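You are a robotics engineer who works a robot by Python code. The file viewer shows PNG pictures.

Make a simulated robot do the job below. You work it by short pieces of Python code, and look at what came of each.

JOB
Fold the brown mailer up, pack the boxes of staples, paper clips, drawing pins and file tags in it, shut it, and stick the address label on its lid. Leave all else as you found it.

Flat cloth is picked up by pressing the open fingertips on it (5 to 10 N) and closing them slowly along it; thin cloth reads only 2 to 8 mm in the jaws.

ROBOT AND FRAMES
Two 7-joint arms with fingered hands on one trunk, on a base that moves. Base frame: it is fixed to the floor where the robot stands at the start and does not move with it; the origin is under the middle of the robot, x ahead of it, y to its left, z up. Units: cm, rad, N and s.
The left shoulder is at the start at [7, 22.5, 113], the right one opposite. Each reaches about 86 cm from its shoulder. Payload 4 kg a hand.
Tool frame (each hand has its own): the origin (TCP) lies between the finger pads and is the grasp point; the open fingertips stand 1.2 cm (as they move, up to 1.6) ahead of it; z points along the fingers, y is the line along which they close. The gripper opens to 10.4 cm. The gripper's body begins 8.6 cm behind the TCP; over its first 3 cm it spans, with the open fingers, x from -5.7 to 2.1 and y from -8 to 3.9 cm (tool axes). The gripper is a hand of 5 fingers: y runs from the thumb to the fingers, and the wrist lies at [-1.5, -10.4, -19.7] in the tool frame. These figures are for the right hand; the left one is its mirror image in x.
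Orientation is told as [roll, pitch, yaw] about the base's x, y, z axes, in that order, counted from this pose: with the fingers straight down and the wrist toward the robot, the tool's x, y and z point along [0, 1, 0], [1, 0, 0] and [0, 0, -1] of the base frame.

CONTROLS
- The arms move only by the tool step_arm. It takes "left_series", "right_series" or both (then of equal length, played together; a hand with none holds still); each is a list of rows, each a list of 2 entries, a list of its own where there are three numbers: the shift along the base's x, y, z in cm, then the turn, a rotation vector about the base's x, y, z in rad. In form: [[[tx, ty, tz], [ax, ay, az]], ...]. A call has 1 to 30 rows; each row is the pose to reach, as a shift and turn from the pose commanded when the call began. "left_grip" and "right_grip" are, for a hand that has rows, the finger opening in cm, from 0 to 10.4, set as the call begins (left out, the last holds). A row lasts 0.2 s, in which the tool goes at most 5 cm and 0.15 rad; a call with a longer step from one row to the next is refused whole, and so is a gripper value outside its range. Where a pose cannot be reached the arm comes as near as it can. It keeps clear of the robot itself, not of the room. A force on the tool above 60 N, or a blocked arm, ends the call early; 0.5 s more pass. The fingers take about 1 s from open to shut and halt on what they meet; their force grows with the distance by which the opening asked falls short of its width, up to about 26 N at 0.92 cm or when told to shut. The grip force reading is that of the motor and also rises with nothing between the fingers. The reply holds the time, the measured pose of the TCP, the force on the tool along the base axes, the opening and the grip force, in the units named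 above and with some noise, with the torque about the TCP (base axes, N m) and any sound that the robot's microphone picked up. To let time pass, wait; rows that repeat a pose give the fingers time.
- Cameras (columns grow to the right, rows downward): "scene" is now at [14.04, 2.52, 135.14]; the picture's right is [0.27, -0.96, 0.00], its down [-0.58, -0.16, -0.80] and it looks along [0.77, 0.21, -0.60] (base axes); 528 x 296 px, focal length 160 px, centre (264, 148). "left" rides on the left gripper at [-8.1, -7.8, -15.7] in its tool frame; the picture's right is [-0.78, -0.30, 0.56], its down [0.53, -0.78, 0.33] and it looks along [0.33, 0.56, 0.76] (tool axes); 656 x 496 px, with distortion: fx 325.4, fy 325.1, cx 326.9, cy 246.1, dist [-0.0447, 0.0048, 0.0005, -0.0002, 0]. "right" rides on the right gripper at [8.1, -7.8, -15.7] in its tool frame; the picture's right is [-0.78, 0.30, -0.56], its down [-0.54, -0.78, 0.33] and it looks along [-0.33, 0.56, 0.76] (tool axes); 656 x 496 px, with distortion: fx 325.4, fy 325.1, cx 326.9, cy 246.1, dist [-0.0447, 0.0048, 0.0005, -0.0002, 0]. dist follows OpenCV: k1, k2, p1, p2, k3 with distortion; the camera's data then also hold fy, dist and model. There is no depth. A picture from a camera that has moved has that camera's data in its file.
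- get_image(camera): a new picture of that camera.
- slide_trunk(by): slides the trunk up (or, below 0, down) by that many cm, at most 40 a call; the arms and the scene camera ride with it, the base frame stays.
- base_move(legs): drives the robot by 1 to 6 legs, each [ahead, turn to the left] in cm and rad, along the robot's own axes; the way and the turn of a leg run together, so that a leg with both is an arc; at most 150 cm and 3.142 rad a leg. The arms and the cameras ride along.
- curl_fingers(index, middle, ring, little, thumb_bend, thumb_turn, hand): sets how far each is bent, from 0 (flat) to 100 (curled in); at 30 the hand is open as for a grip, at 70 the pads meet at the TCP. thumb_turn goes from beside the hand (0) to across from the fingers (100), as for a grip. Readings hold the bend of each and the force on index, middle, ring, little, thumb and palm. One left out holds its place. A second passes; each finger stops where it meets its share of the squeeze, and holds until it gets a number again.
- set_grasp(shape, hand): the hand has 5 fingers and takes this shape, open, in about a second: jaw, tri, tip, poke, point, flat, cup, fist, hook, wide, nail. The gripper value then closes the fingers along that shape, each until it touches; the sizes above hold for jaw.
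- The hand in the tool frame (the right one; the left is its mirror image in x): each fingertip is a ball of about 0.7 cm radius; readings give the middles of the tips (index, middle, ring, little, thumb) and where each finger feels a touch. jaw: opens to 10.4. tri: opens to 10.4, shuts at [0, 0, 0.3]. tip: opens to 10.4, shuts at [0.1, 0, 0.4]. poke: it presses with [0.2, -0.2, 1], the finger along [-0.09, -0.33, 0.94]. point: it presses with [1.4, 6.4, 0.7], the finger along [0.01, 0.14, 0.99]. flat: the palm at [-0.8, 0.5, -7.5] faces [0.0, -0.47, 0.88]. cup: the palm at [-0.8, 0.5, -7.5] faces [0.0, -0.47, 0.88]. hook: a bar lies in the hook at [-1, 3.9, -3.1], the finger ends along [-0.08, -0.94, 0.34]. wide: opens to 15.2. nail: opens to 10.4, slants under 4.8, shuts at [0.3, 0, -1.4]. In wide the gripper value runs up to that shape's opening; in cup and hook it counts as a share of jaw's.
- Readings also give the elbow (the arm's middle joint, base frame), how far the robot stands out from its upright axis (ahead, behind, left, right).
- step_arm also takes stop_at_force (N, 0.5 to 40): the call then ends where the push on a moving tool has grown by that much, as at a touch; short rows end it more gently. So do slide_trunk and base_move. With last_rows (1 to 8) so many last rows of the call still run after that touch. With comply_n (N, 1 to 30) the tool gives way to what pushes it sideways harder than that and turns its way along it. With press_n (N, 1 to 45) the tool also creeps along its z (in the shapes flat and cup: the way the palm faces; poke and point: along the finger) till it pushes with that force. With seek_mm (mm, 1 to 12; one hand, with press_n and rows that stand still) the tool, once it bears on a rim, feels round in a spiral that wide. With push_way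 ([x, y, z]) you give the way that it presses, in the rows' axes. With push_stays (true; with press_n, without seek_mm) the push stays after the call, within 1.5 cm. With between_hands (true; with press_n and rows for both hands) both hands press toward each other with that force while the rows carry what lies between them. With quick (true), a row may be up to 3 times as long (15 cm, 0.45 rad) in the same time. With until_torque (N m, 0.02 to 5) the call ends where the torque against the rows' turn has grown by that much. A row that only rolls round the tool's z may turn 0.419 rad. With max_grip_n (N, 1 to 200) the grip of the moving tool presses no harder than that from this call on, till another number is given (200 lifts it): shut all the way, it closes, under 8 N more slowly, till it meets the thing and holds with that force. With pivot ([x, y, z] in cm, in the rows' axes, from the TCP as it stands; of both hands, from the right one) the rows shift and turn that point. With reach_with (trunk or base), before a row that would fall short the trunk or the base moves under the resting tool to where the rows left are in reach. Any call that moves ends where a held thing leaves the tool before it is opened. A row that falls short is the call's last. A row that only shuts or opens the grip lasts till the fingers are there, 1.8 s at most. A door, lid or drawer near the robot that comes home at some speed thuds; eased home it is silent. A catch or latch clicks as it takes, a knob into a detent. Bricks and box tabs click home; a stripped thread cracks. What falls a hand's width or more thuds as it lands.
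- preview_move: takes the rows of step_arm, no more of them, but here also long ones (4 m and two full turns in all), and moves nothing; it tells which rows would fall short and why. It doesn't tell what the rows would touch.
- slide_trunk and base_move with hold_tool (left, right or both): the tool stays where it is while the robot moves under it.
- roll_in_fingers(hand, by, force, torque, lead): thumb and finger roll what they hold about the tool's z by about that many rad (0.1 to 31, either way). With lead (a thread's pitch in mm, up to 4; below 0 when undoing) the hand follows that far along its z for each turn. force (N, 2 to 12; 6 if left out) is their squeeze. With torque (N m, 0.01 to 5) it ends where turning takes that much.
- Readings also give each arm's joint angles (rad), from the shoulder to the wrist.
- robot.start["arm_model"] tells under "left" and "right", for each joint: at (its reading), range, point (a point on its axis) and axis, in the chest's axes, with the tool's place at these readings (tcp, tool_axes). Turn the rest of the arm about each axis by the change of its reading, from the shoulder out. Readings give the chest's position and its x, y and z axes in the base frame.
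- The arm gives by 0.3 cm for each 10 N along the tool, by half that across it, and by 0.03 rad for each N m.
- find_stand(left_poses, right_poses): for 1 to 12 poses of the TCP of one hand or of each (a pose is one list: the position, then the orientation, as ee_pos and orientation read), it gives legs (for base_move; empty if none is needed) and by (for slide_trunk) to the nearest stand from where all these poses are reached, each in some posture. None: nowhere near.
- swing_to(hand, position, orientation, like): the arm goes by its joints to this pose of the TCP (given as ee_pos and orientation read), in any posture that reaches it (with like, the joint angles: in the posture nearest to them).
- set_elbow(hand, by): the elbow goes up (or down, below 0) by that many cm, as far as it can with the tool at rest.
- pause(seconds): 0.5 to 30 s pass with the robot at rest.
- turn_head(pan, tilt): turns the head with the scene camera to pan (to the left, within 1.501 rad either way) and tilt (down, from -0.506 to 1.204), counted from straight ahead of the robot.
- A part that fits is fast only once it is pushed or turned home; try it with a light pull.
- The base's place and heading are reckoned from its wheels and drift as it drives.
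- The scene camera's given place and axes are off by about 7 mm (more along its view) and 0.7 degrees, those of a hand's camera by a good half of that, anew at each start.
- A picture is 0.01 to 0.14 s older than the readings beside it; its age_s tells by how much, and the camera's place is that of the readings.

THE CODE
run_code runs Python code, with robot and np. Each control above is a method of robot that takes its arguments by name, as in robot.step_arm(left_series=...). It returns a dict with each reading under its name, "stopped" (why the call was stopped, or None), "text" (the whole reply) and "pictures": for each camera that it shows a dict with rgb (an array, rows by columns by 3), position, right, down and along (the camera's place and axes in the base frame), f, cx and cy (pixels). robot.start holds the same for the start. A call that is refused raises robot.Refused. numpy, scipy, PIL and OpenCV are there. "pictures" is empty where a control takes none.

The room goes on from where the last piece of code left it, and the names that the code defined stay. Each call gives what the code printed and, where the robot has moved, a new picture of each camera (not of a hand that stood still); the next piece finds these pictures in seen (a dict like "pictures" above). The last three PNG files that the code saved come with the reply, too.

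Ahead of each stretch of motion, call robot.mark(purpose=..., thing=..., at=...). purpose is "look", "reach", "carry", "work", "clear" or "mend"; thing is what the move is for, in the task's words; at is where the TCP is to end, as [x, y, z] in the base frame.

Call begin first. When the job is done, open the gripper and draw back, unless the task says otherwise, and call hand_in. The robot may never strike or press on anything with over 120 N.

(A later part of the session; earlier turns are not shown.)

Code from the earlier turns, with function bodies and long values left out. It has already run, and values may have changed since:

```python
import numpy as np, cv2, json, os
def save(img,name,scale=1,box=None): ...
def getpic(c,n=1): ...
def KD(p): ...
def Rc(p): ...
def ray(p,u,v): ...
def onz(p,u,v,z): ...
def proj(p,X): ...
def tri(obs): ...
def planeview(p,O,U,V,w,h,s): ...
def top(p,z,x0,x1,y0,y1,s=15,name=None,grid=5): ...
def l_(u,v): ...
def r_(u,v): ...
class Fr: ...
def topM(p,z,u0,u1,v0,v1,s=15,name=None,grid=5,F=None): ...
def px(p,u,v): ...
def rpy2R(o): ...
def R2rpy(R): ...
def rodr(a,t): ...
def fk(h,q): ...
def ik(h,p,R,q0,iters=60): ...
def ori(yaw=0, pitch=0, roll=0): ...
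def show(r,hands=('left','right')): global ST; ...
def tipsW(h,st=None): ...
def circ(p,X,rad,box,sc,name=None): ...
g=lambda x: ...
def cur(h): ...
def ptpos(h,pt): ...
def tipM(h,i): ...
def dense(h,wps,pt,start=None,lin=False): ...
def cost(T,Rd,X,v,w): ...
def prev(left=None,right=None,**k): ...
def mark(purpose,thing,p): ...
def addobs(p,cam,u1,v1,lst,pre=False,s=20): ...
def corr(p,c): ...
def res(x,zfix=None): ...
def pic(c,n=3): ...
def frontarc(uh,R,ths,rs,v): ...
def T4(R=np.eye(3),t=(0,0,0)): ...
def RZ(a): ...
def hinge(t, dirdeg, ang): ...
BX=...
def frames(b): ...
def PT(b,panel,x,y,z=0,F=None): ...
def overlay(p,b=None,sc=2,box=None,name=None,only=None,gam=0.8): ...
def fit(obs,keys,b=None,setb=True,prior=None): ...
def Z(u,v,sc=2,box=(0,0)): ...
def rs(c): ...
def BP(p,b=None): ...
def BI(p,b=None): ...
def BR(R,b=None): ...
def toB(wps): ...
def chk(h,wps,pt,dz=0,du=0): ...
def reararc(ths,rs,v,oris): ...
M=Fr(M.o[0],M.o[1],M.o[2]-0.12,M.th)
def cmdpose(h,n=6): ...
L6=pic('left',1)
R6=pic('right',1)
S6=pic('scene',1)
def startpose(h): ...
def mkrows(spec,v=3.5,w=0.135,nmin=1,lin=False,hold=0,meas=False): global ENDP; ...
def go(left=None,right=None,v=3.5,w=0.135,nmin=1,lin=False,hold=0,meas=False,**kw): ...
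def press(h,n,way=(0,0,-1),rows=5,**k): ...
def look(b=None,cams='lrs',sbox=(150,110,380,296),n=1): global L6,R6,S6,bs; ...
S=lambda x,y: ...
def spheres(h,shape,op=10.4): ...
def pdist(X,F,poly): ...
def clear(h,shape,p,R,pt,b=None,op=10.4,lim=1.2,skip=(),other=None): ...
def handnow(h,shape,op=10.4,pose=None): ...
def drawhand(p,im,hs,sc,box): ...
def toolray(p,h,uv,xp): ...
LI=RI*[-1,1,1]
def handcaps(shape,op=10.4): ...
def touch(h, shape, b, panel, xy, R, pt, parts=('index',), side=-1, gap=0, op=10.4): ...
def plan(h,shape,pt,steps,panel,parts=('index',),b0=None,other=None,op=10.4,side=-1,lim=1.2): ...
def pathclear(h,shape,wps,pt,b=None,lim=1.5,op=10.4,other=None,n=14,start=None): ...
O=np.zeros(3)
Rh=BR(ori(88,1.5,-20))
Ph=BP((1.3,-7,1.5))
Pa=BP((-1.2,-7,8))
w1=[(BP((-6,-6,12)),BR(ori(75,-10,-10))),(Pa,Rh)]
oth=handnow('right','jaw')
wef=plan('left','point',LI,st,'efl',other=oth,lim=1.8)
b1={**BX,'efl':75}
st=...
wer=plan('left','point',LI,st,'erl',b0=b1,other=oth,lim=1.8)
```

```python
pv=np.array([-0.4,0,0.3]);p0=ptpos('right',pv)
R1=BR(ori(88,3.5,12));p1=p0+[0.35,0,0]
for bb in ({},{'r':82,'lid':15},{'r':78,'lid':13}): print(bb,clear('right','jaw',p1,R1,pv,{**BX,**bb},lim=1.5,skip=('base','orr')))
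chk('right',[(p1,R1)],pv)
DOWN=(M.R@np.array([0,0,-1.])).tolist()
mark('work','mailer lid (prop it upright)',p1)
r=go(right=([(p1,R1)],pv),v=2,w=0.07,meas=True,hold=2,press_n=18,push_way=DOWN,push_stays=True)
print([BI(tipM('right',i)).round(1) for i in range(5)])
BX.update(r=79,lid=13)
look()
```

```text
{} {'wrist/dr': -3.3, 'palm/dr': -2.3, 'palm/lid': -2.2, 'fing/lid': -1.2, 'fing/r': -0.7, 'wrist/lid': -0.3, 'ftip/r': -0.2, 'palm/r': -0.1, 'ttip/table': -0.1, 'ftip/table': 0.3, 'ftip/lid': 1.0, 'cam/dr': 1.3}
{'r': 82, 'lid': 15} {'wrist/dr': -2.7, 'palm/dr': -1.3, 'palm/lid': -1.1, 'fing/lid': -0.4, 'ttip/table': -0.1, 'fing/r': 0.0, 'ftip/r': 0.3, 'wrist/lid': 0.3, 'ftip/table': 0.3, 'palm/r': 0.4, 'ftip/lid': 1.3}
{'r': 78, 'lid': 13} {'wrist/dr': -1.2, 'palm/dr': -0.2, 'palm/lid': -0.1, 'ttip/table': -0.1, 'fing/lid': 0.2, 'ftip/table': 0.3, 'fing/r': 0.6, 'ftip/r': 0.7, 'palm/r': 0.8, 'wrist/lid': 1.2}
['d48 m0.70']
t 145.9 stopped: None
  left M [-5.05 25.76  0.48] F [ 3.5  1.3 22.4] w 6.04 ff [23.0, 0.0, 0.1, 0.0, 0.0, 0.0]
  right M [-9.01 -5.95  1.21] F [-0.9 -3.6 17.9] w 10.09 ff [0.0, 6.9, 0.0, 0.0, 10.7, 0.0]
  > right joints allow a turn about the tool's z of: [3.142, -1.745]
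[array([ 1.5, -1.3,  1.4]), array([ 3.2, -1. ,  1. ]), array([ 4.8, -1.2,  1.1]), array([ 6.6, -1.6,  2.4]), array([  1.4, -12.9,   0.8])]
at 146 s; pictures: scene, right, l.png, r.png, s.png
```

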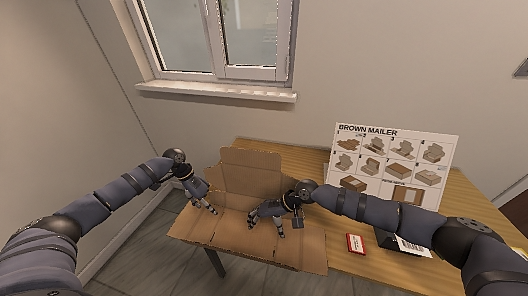

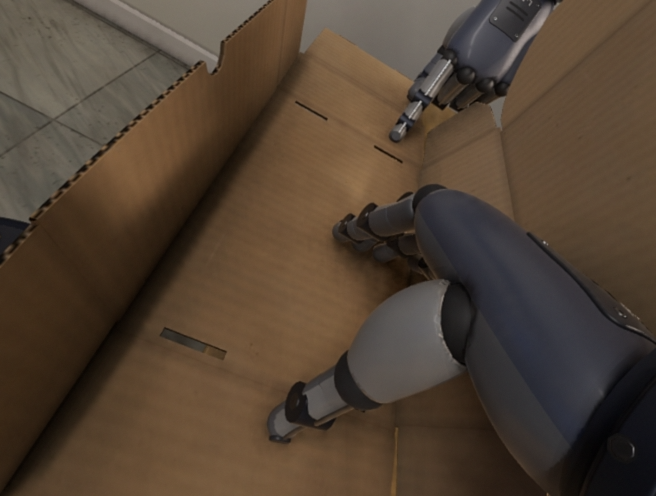

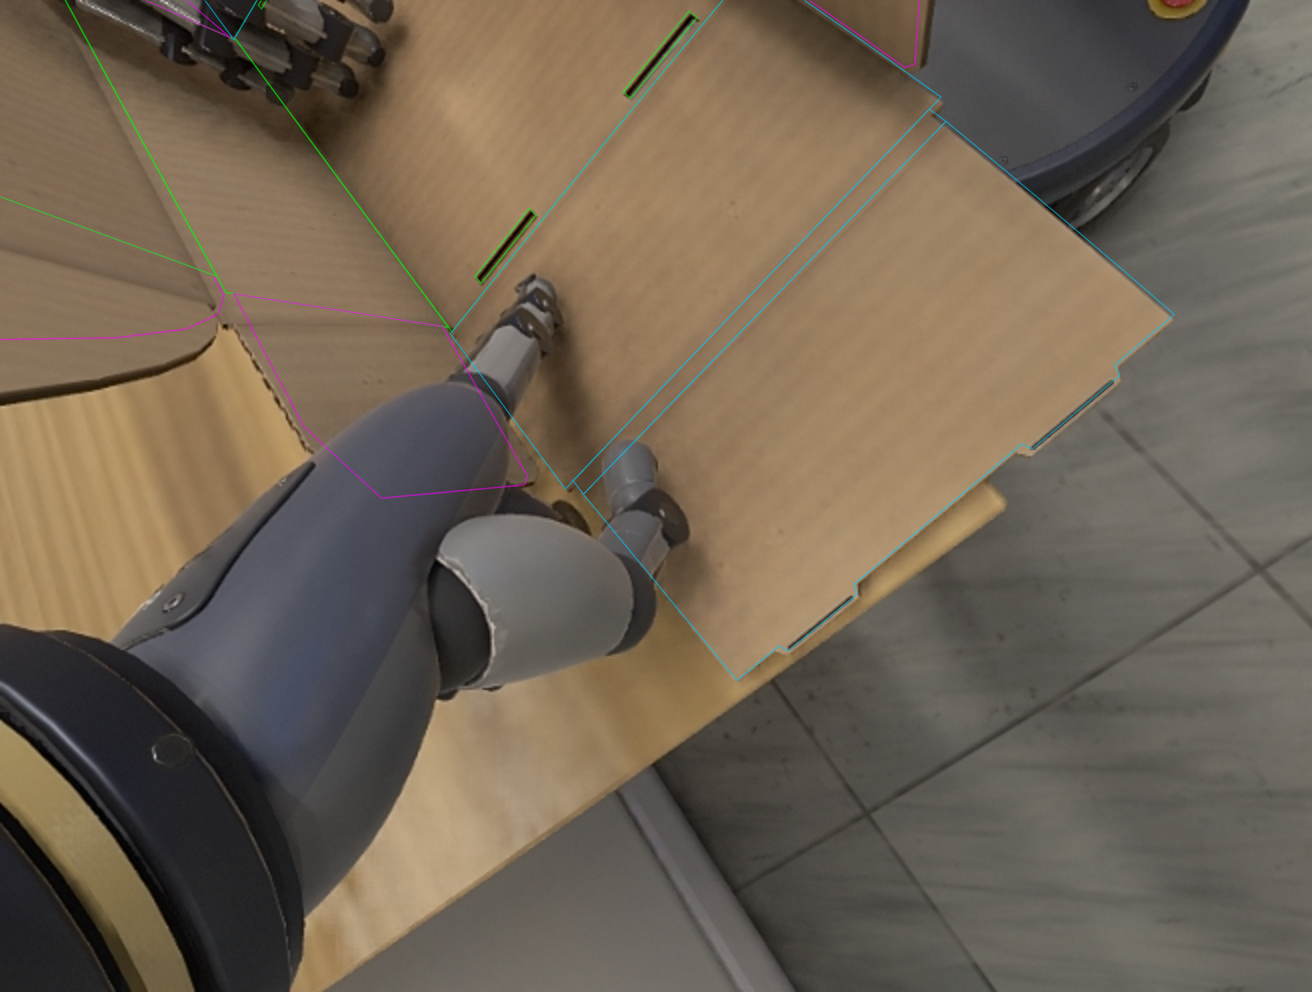

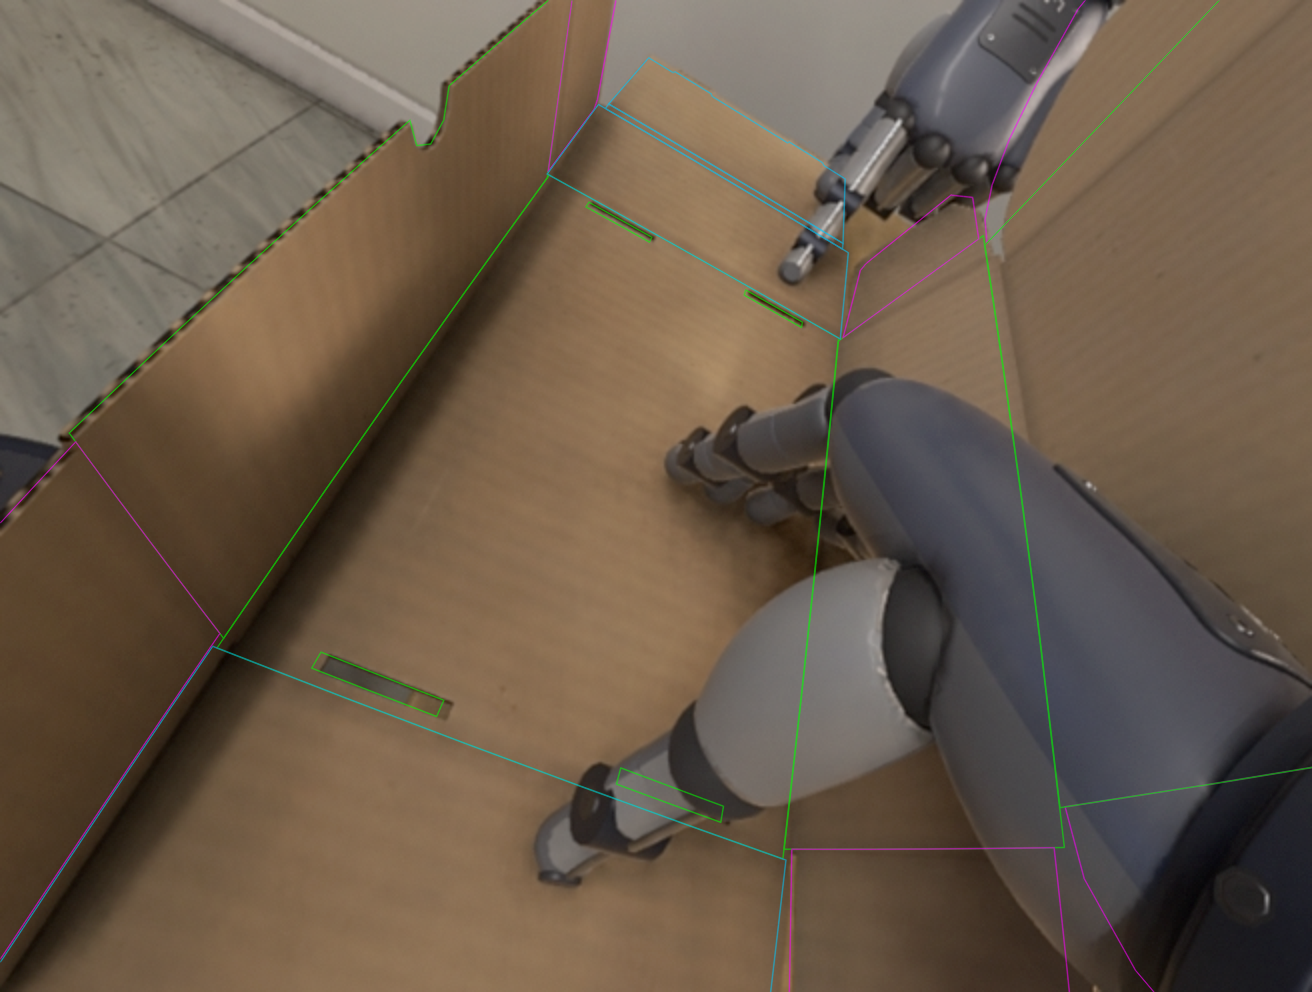

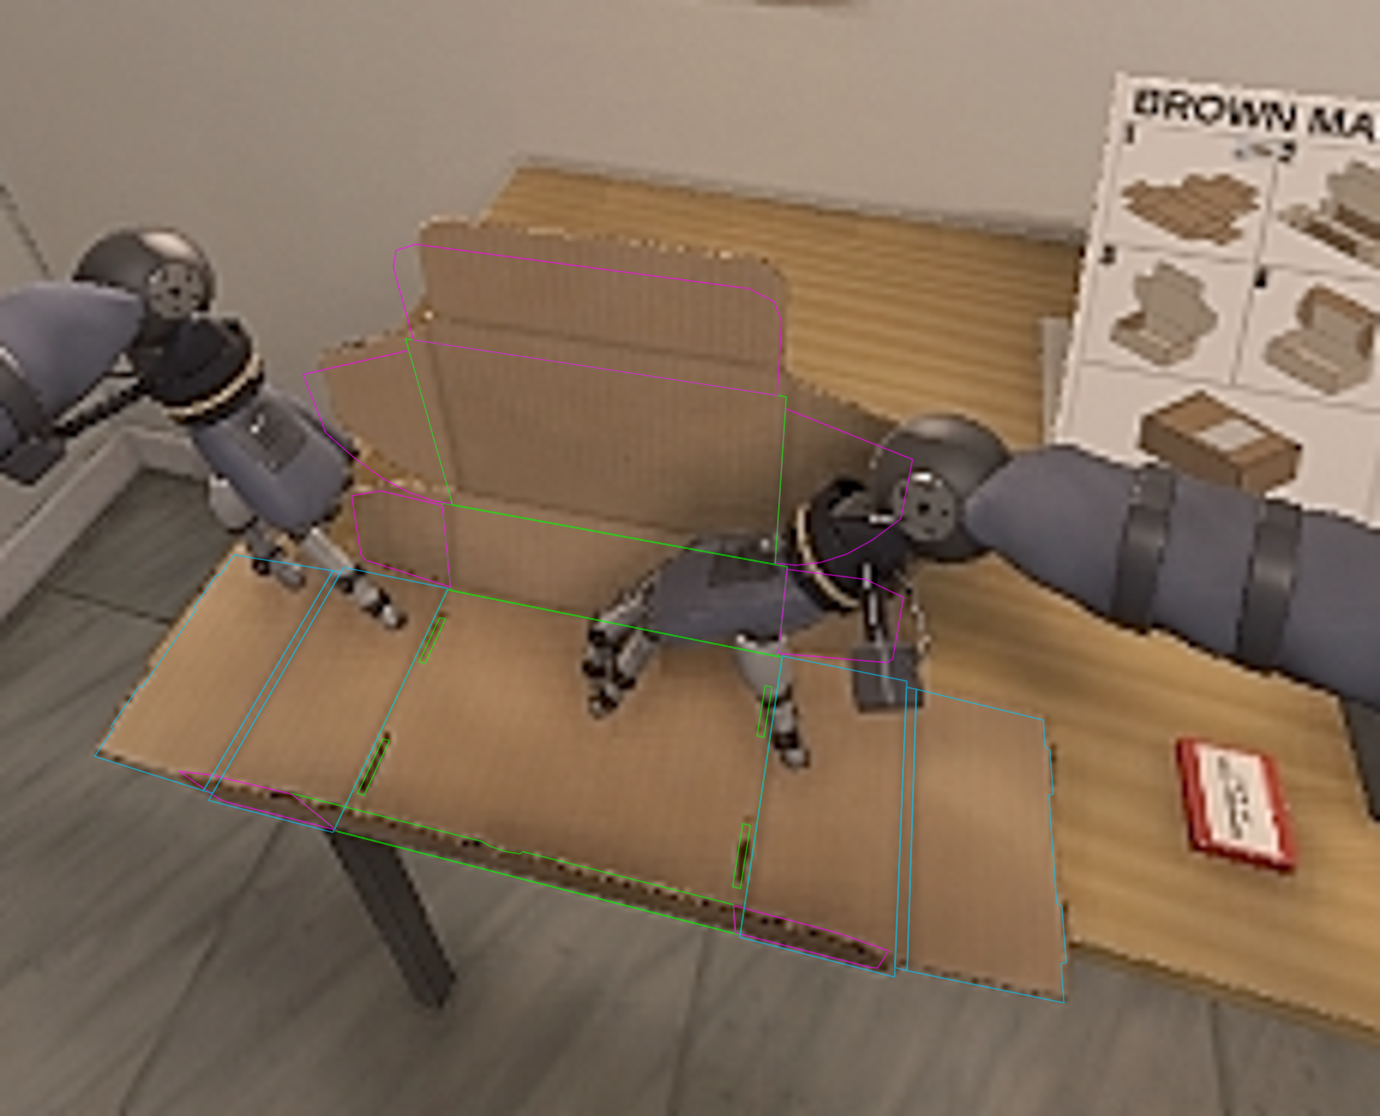

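```python
obs=[(L6,'r',(7.65,11.2),Z(222,327)),(R6,'r',(7.65,11.2),Z(1002,260)),(S6,'t',(7,-8.4),S(755,257)),(S6,'t',(7,8.4),S(443,218)),(S6,'dl',(6.7,-11.73),S(318,360)),(L6,'dl',((4.1,-2.4),(5.4,-4.2)),Z(20,402)),(L6,'erl',(7.15,-0.5),Z(533,483)),(R6,'f',(7.65,11.2),Z(66,437))]
fit(obs,['r','lid','dl','erl','f'])
oth=handnow('right','jaw')
print('front ear')
st=[({'efl':-2},(5.9,2.6),(-72,-14),0.7),({'efl':20},(5.9,2.6),(-75,-14)),({'efl':45},(5.9,2.6),(-80,-14)),({'efl':70},(5.9,2.8),(-84,-14)),({'efl':95},(5.9,3.0),(-88,-15)),({'efl':118},(5.9,3.3),(-90,-17)),({'efl':138},(5.9,3.6),(-92,-19))]
wef=plan('left','point',LI,st,'efl',other=oth,lim=1.8)
chk('left',wef,LI)
print('rear ear')
b1={**BX,'efl':78}
st=[({'erl':-9},(5.9,-2.4),(-100,-14),0.7),({'erl':15},(5.9,-2.2),(-98,-14)),({'erl':40},(5.9,-2.0),(-94,-14)),({'erl':65},(5.9,-2.0),(-86,-14)),({'erl':90},(5.9,-2.4),(-76,-16)),({'erl':115},(5.9,-3.0),(-68,-19)),({'erl':138},(5.9,-3.6),(-62,-21))]
wer=plan('left','point',LI,st,'erl',b0=b1,other=oth,lim=1.8)
chk('left',wer,LI)
```

```text
{'r': 69.31, 'lid': 18.6, 'dl': 11.88, 'erl': -5.56, 'f': 80.4} res [2.8 1.8 0.5 0.5 0.4 0.  0.7 2.6]
front ear
{'efl': -2} [-9.8 17.   2.4] {'index/efl': 0.7}
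{'efl': 20} [-6.8 17.   2.9] {'index/efl': -0.0}
{'efl': 45} [-4.5 15.9  3.3] {'index/efl': -0.0}
{'efl': 70} [-2.9 14.   3.7] {'index/efl': -0.0}
{'efl': 95} [-2.3 11.5  4. ] {'index/efl': -0.0}
{'efl': 118} [-2.7  9.1  4.3] {'index/efl': -0.0}
{'efl': 138} [-3.8  7.4  4.4] {'index/efl': -0.0}
['d35 m0.41', 'd37 m0.49', 'd39 m0.55', 'd40 m0.58', 'd39 m0.56', 'd38 m0.50', 'd36 m0.43']
rear ear
{'erl': -9} [11.4 16.7  1.2] {'index/table': 0.5, 'index/erl': 0.7}
{'erl': 15} [ 7.8 17.1  2.4] {'index/erl': -0.0, 'index/ol': 1.5, 'index/table': 1.7}
{'erl': 40} [ 5.4 16.2  3.1] {'index/erl': -0.0}
{'erl': 65} [ 3.7 14.4  3.7] {'index/erl': -0.0}
{'erl': 90} [ 3.  12.   4.4] {'index/erl': -0.0}
{'erl': 115} [3.4 9.4 4.9] {'index/erl': -0.0, 'palm/dl': 1.5, 'fist/dl': 1.6}
{'erl': 138} [4.7 7.4 5.1] {'index/erl': -0.0, 'palm/dl': 1.3, 'fist/dl': 1.3, 'thumb/efl': 1.8}
['d56 m0.47', 'd53 m0.56', 'd50 m0.65', 'd45 m0.78', 'd41 m0.63', 'd38 m0.50', 'd37 m0.46']
at 146 s; pictures: none, as the robot has not moved
```

```python
a1=toB([((2,16.5,3.2),ori(-92,-20)),((-5,20.3,3.2),ori(-80,-15)),((-9.5,20,2.7),ori(-73,-14))])
pathclear('left','point',a1+wef[:1],LI,lim=1.5,other=oth)
prev(left=(a1+wef[:1],LI),v=3.5)
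```

```text
clearance {'index/ol': (-0.8, 0.04), 'index/table': (-0.8, 0.04), 'thumb/il': (0.3, 0.04), 'thumb/table': (0.5, 0.04), 'palm/erl': (1.0, 0.04), 'fist/erl': (1.0, 0.04), 'thumb/sl': (1.2, 0.04), 'fist/il': (1.2, 0.04), 'fist/table': (1.4, 0.04), 'index/efl': (0.8, 0.93)}
8 rows: every row is in reach
left fingertips at the last pose, as now bent (base frame): [[27.3, 42.6, 79.5], [22.2, 52.0, 84.0], [23.2, 53.1, 84.6], [24.1, 53.8, 85.1], [22.1, 48.0, 80.0]]
at 146 s; pictures: scene
```

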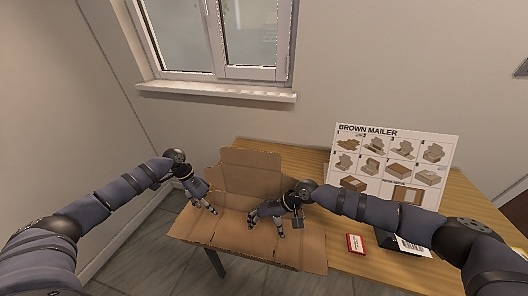

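```python
a1=toB([((3.0,14.4,2.0),ori(-98,-22)),((0,17.5,3.4),ori(-90,-19)),((-5,20.3,3.2),ori(-80,-15)),((-9.5,20,2.7),ori(-73,-14))])
mark('reach','mailer front-left ear',wef[0][0])
r=go(left=(a1+wef[:1],LI),v=3)
if not r['stopped']:
    mark('work','mailer front-left ear',wef[-1][0])
    r=go(left=(wef[1:-1],LI),v=1.6)
    if not r['stopped']: r=go(left=(wef[-1:],LI),v=0.8,stop_at_force=4)
BX.update(efl=138,f=78)
look(cams='lr');print(BI(tipM('left',0)))
```

```text
t 149.0 stopped: None
  left M [-24.21  27.3    2.38] F [-0.  -0.3 -0.1] w 5.09 ff [0.0, 0.0, 0.0, 0.0, 0.0, 0.0]
  right M [-9.09 -5.84  1.27] F [-1.3 -4.4 15.8] w 10.01 ff [0.1, 6.8, 0.1, 0.0, 10.3, 0.0]
  > left joints allow a turn about the tool's z of: [2.967, -1.396]
t 151.5 stopped: None
  left M [-13.84  20.36   4.45] F [-1.   1.  -0.3] w 4.9 ff [0.6, 0.0, 0.0, 0.0, 0.0, 0.1]
  right M [-9.07 -5.82  1.26] F [-1.5 -3.1 17. ] w 9.71 ff [0.0, 7.1, 0.1, 0.0, 10.6, 0.0]
  > left joints allow a turn about the tool's z of: [2.793, -2.269]
t 153.1 stopped: None
  left M [-14.35  18.24   4.9 ] F [1.  0.4 0.8] w 5.13 ff [0.7, 0.1, 0.0, 0.1, 0.0, 0.0]
  right M [-9.08 -5.76  1.31] F [-2.  -2.8 17.2] w 9.76 ff [0.1, 6.8, 0.0, 0.1, 10.8, 0.0]
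  > left joints allow a turn about the tool's z of: [2.967, -1.396]
[-4.212  7.471  4.311]
at 153 s; pictures: scene, right, left, l.png, r.png
```

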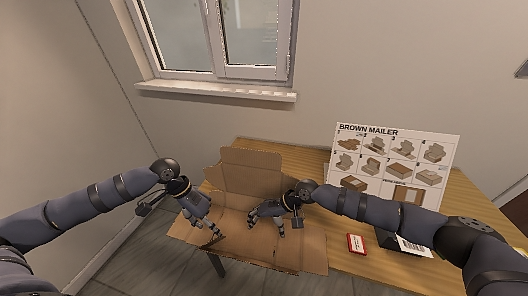

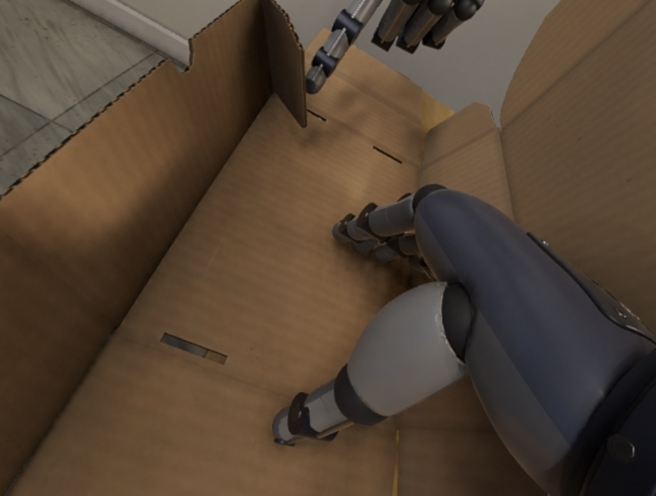

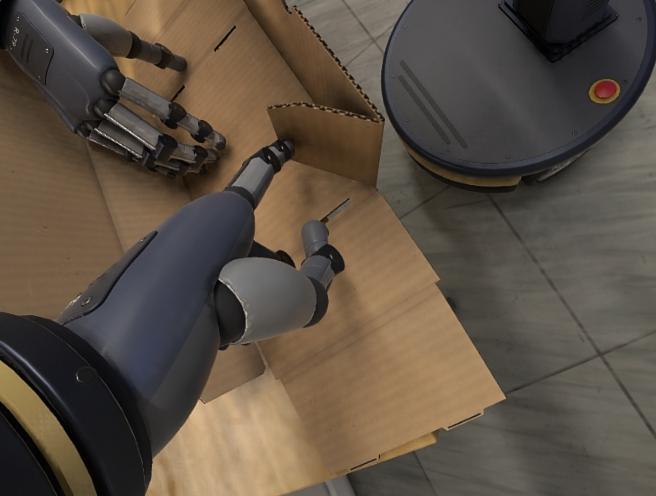

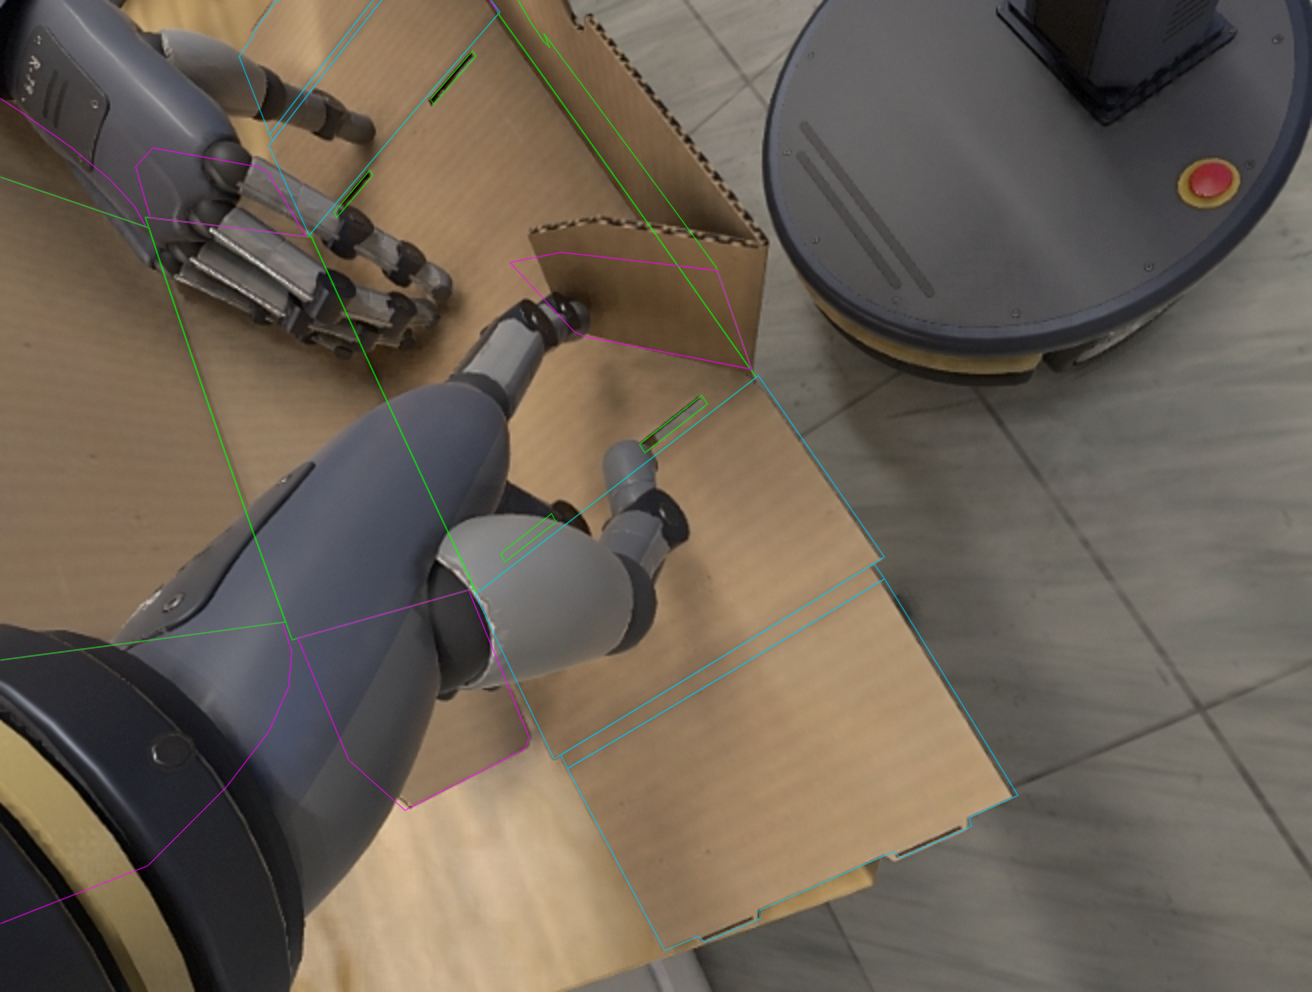

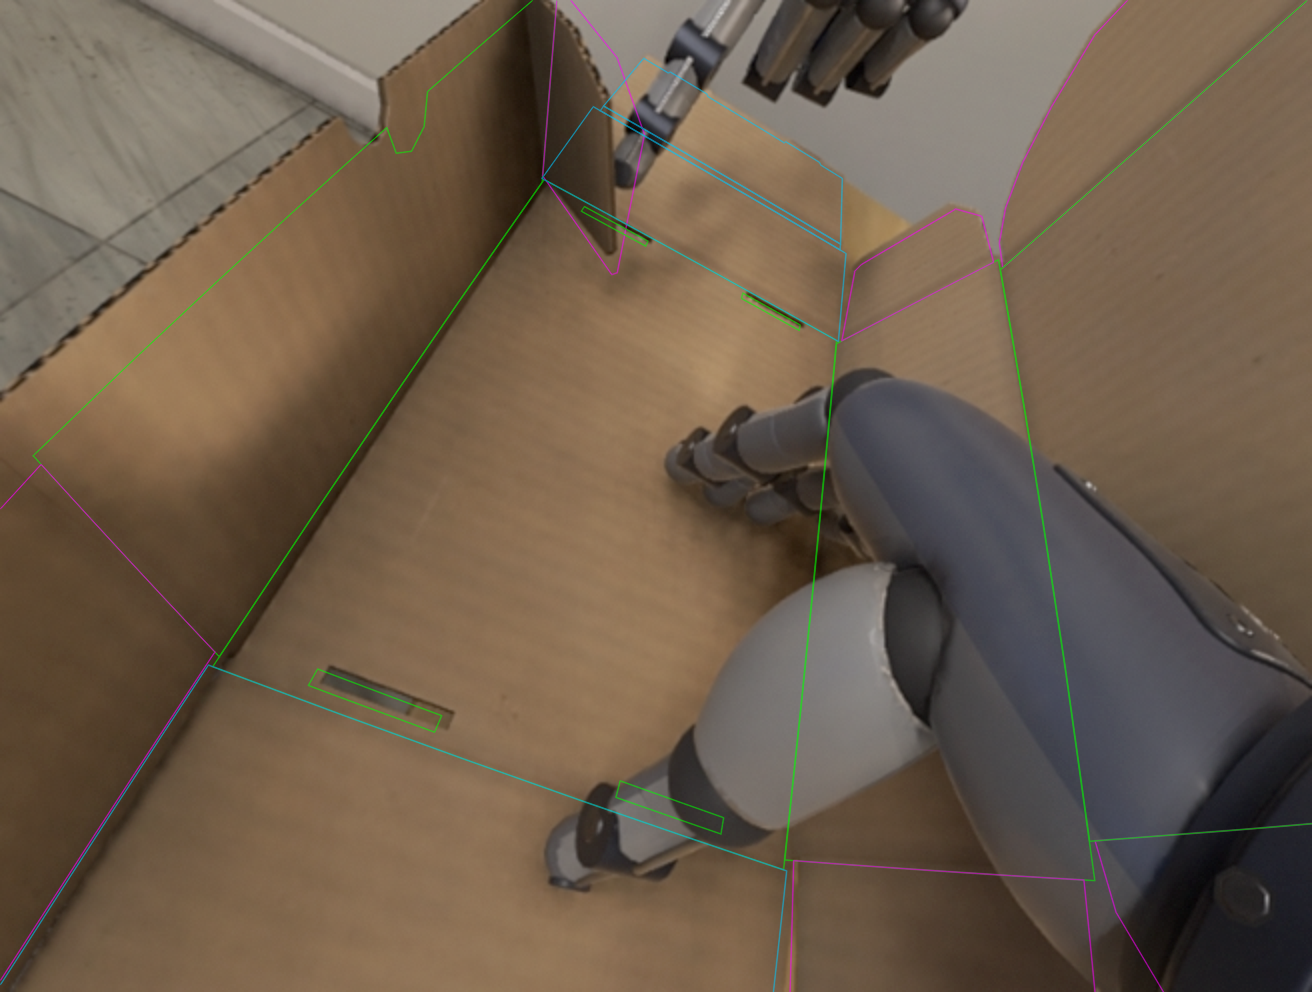

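```python
fit([(L6,'efl',(7.15,5.95),Z(531,232)),(L6,'efl',(4.75,7.15),Z(597,219)),(L6,'f',(7.65,-11.2),Z(767,241)),(L6,'f',(7.65,-1.05),Z(590,16)),(R6,'efl',(7.15,0.5),Z(612,252)),(R6,'f',(7.65,-1.05),Z(381,78))],['f','efl'])
BX.update(f=79)
st=[({'efl':118},(5.9,3.3),(-90,-17)),({'efl':92},(5.9,3.0),(-88,-15)),({'efl':68},(6.0,2.8),(-88,-14))]
rel=plan('left','point',LI,st,'efl',other=oth)
BX.update(efl=75)
st=[({'erl':-8},(5.9,-3.3),(-100,-14),0.7),({'erl':15},(5.9,-2.4),(-98,-14)),({'erl':40},(5.9,-2.0),(-94,-14)),({'erl':65},(5.9,-1.8),(-86,-14)),({'erl':90},(5.9,-1.6),(-76,-15)),({'erl':115},(5.9,-1.6),(-68,-17)),({'erl':138},(5.9,-1.6),(-62,-18))]
wer=plan('left','point',LI,st,'erl',other=oth,lim=1.8)
a2=toB([((0.5,18.5,3.4),ori(-91,-14)),((7.5,21,2.8),ori(-97,-14)),((11.5,20,2.4),ori(-100,-14))])
pathclear('left','point',a2+wer[:1],LI,lim=1.5,other=oth,start=(rel[-1][0]-rel[-1][1]@LI,rel[-1][1]))
mark('clear','mailer front-left ear',rel[-1][0])
r=go(left=(rel,LI),v=2)
mark('reach','mailer rear-left ear',wer[0][0])
r=go(left=(a2+wer[:1],LI),v=3)
look()
```

```text
{'f': 67.5, 'efl': 137.51} res [2.6 2.4 3.1 5.5 2.8 3.4]
{'efl': 118} [-2.8  9.1  4.4] {'index/efl': -0.0}
{'efl': 92} [-2.4 11.8  4.2] {'index/efl': -0.0}
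{'efl': 68} [-3.  14.2  3.8] {'index/efl': -0.0}
{'erl': -8} [11.6 16.7  2.1] {'index/erl': 0.7, 'index/table': 1.4}
{'erl': 15} [ 7.8 17.1  2.6] {'index/erl': -0.0, 'index/ol': 1.7}
{'erl': 40} [ 5.4 16.2  3.1] {'index/erl': -0.0}
{'erl': 65} [ 3.6 14.4  3.5] {'index/erl': -0.0}
{'erl': 90} [ 2.7 12.   3.7] {'index/erl': -0.0}
{'erl': 115} [2.9 9.4 3.6] {'index/erl': -0.0, 'thumb/efl': 1.8}
{'erl': 138} [4.  7.4 3.2] {'index/erl': -0.0, 'thumb/efl': 0.8}
clearance {'index/efl': (1.3, 0.04), 'index/erl': (1.0, 1.0), 'index/table': (1.4, 0.96)}
t 155.4 stopped: None
  left M [-14.61  25.18   4.01] F [-0.4 -0.2 -0.4] w 5.12 ff [0.1, 0.0, 0.0, 0.0, 0.0, 0.0]
  right M [-9.21 -5.89  1.32] F [-0.4 -3.1 16.8] w 9.36 ff [0.1, 6.3, 0.0, 0.0, 11.4, 0.0]
  > left joints allow a turn about the tool's z of: [2.618, -0.524]
t 157.5 stopped: None
  left M [ 2.03 28.18  2.07] F [-0.2  0.7  0.7] w 5.12 ff [0.0, 0.0, 0.0, 0.1, 0.0, 0.0]
  right M [-9.24 -5.9   1.32] F [-1.6 -4.  18.7] w 9.34 ff [0.0, 7.0, 0.0, 0.0, 10.8, 0.0]
  > left joints allow a turn about the tool's z of: [1.571, -5.411]
at 158 s; pictures: scene, right, left, l.png, r.png, s.png
```

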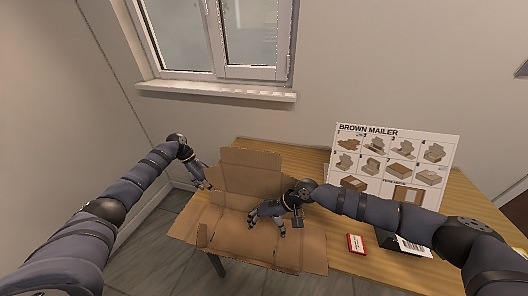

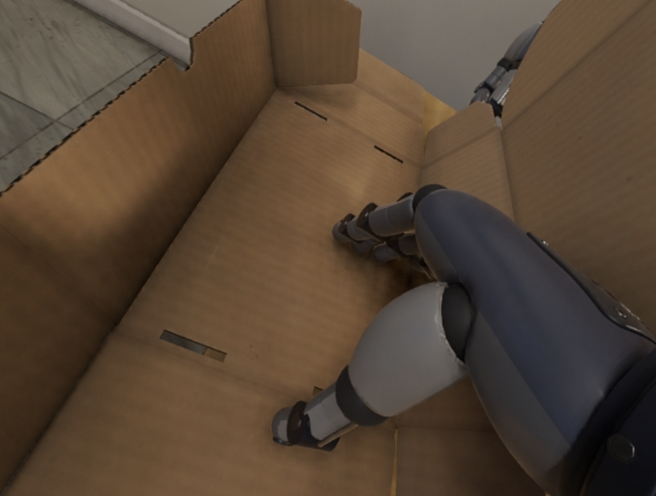

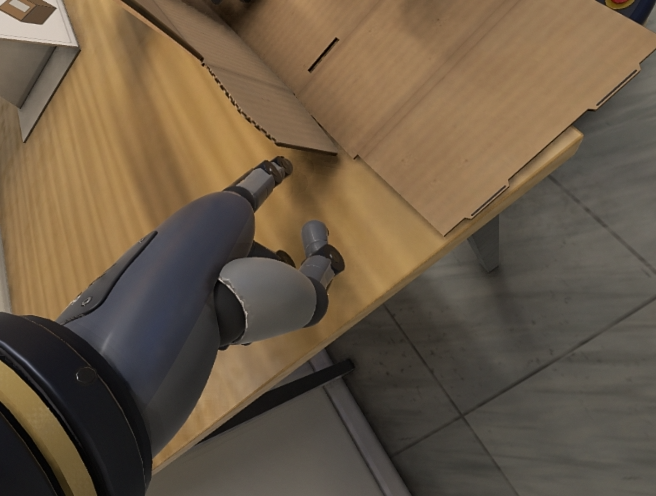

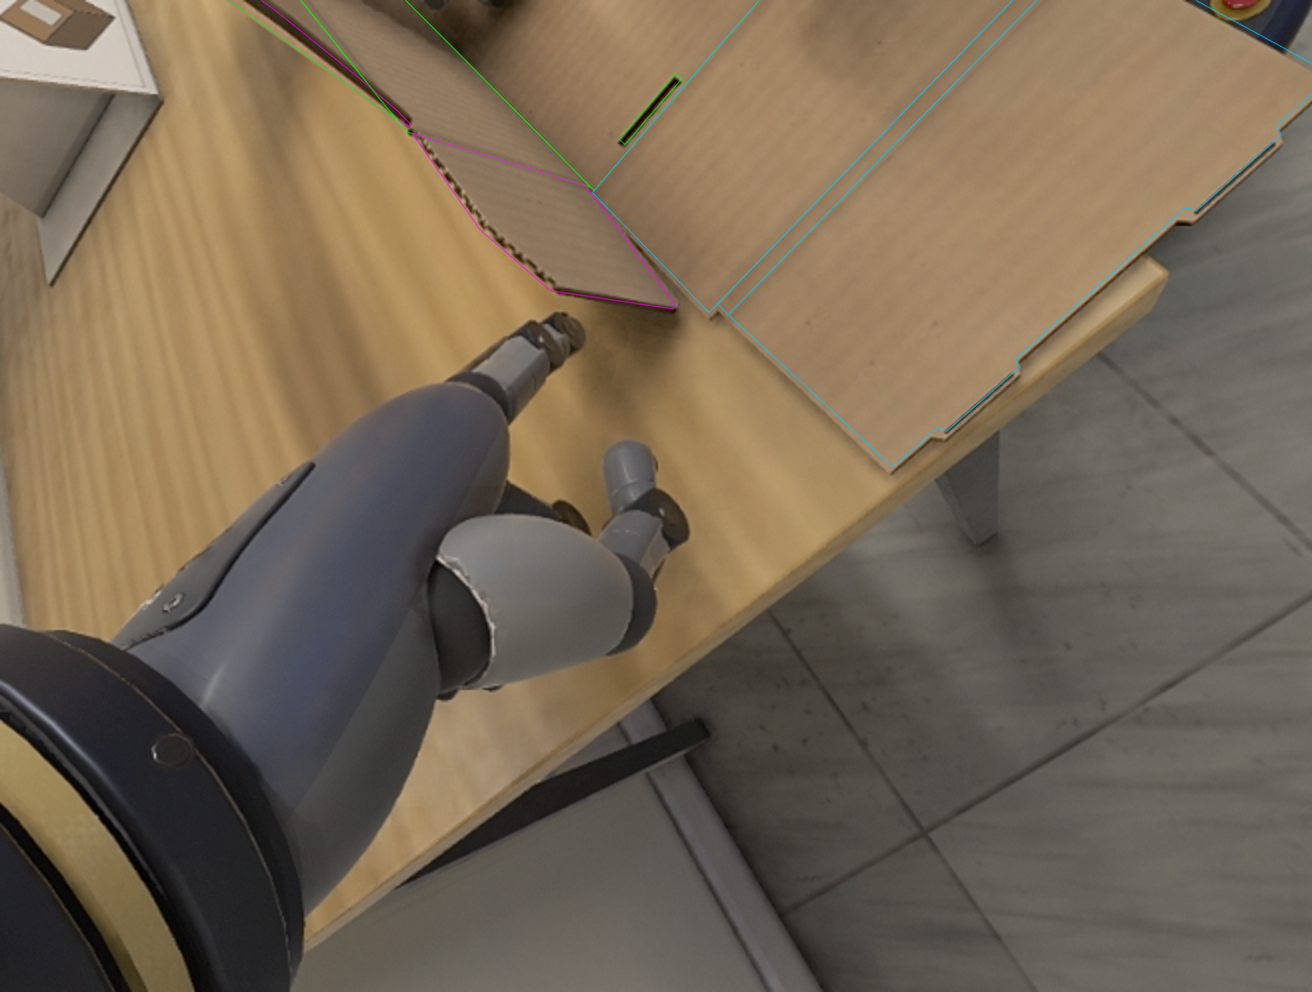

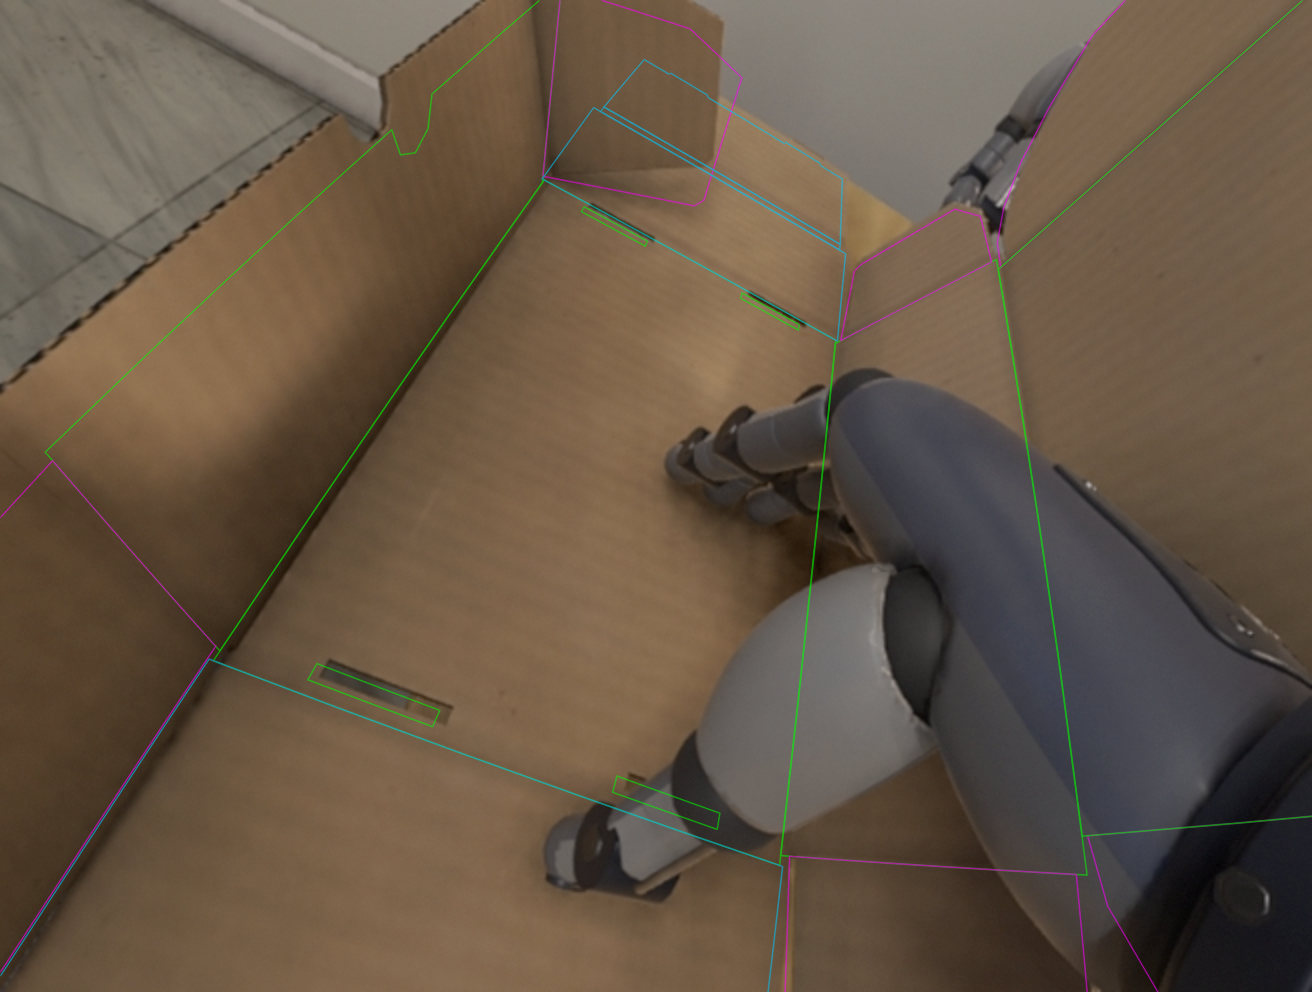

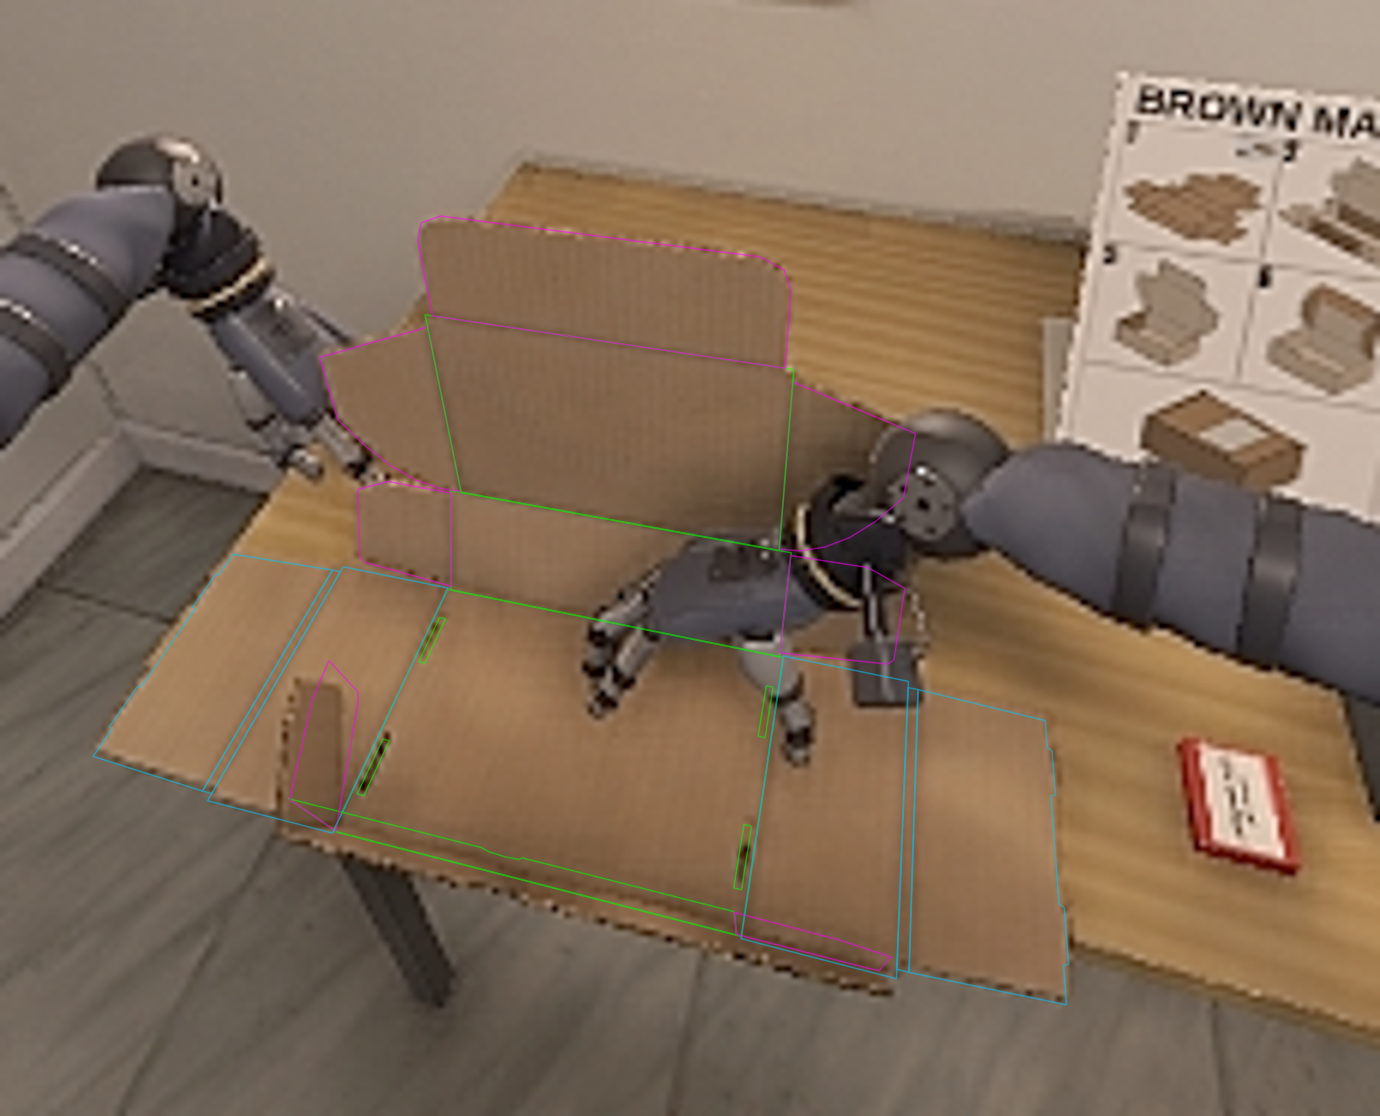

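```python
fit([(R6,'efl',(7.15,5.95),Z(724,19)),(R6,'efl',(7.15,0.5),Z(714,162)),(R6,'f',(7.65,-1.05),Z(382,77)),(S6,'efl',(7.15,5.95),S(296,678)),(S6,'f',(7.65,-11.2),S(282,833)),(S6,'efr',(7.15,-5.95),S(893,992))],['f','efl'])
oth=handnow('right','jaw')
st=[({'erl':15},(5.9,-2.9),(-98,-14)),({'erl':40},(5.9,-2.6),(-94,-14)),({'erl':65},(5.9,-2.4),(-86,-14)),({'erl':90},(5.9,-2.3),(-76,-15)),({'erl':115},(5.9,-2.2),(-68,-16)),({'erl':140},(5.9,-2.1),(-58,-17)),({'erl':155},(5.9,-2.0),(-50,-18)),({'erl':167},(5.9,-2.0),(-45,-18))]
wer=plan('left','point',LI,st,'erl',other=oth,lim=1.8)
chk('left',wer,LI)
print(ST['right_fingertips'],ST['right_bend'])
```

```text
{'f': 68.22, 'efl': 67.96} res [4.7 5.7 2.9 0.2 1.3 1.2]
{'erl': 15} [ 8.  17.1  3. ] {'index/erl': -0.0}
{'erl': 40} [ 5.6 16.2  3.6] {'index/erl': -0.0}
{'erl': 65} [ 3.8 14.4  4.1] {'index/erl': -0.0}
{'erl': 90} [ 2.9 12.   4.3] {'index/erl': -0.0}
{'erl': 115} [3.1 9.4 4.2] {'index/erl': -0.0}
{'erl': 140} [4.3 7.2 3.6] {'index/erl': -0.0, 'thumb/efl': 1.0}
{'erl': 155} [5.3 6.2 3.1] {'index/erl': -0.0, 'thumb/efl': 1.1}
{'erl': 167} [6.4 5.6 2.7] {'index/erl': -0.0, 'index/r': 1.3, 'thumb/efl': 1.5}
['d53 m0.47', 'd50 m0.59', 'd45 m0.74', 'd41 m0.63', 'd38 m0.51', 'd36 m0.42', 'd34 m0.38', 'd34 m0.37']
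[[0.6, 5.64, 0.24], [-1.08, 5.94, 0.44], [-2.67, 5.88, -0.04], [-4.26, 5.57, -1.9], [0.06, -5.93, 0.06]] [31.0, 30.0, 30.0, 31.0, 38.0, 97.0]
at 158 s; pictures: none, as the robot has not moved
```

```python
mark('work','mailer rear-left ear',wer[-1][0])
r=go(left=(wer[:-2],LI),v=1.7)
if not r['stopped']: r=go(left=(wer[-2:],LI),v=0.8,stop_at_force=4)
BX.update(erl=160)
look(cams='lr');print(BI(tipM('left',0)))
```

```text
t 161.2 stopped: None
  left M [-12.24  17.18   3.91] F [-1.1  0.4  0.3] w 5.31 ff [0.5, 0.1, 0.0, 0.0, 0.0, 0.0]
  right M [-9.23 -5.9   1.3 ] F [-1.  -2.7 16.7] w 9.31 ff [0.0, 4.9, 0.0, 0.0, 12.3, 0.0]
  > left joints allow a turn about the tool's z of: [3.142, -1.571]
t 162.9 stopped: None
  left M [-11.92  14.67   3.2 ] F [-1.5  1.4  0. ] w 4.66 ff [0.4, 0.0, 0.1, 0.1, 0.1, 0.0]
  right M [-9.21 -5.89  1.33] F [-0.9 -2.1 17.8] w 9.36 ff [0.0, 4.3, 0.1, 0.0, 13.4, 0.1]
  > left joints allow a turn about the tool's z of: [3.316, -1.222]
[5.347 5.787 2.387]
at 163 s; pictures: scene, left, l.png, r.png
```

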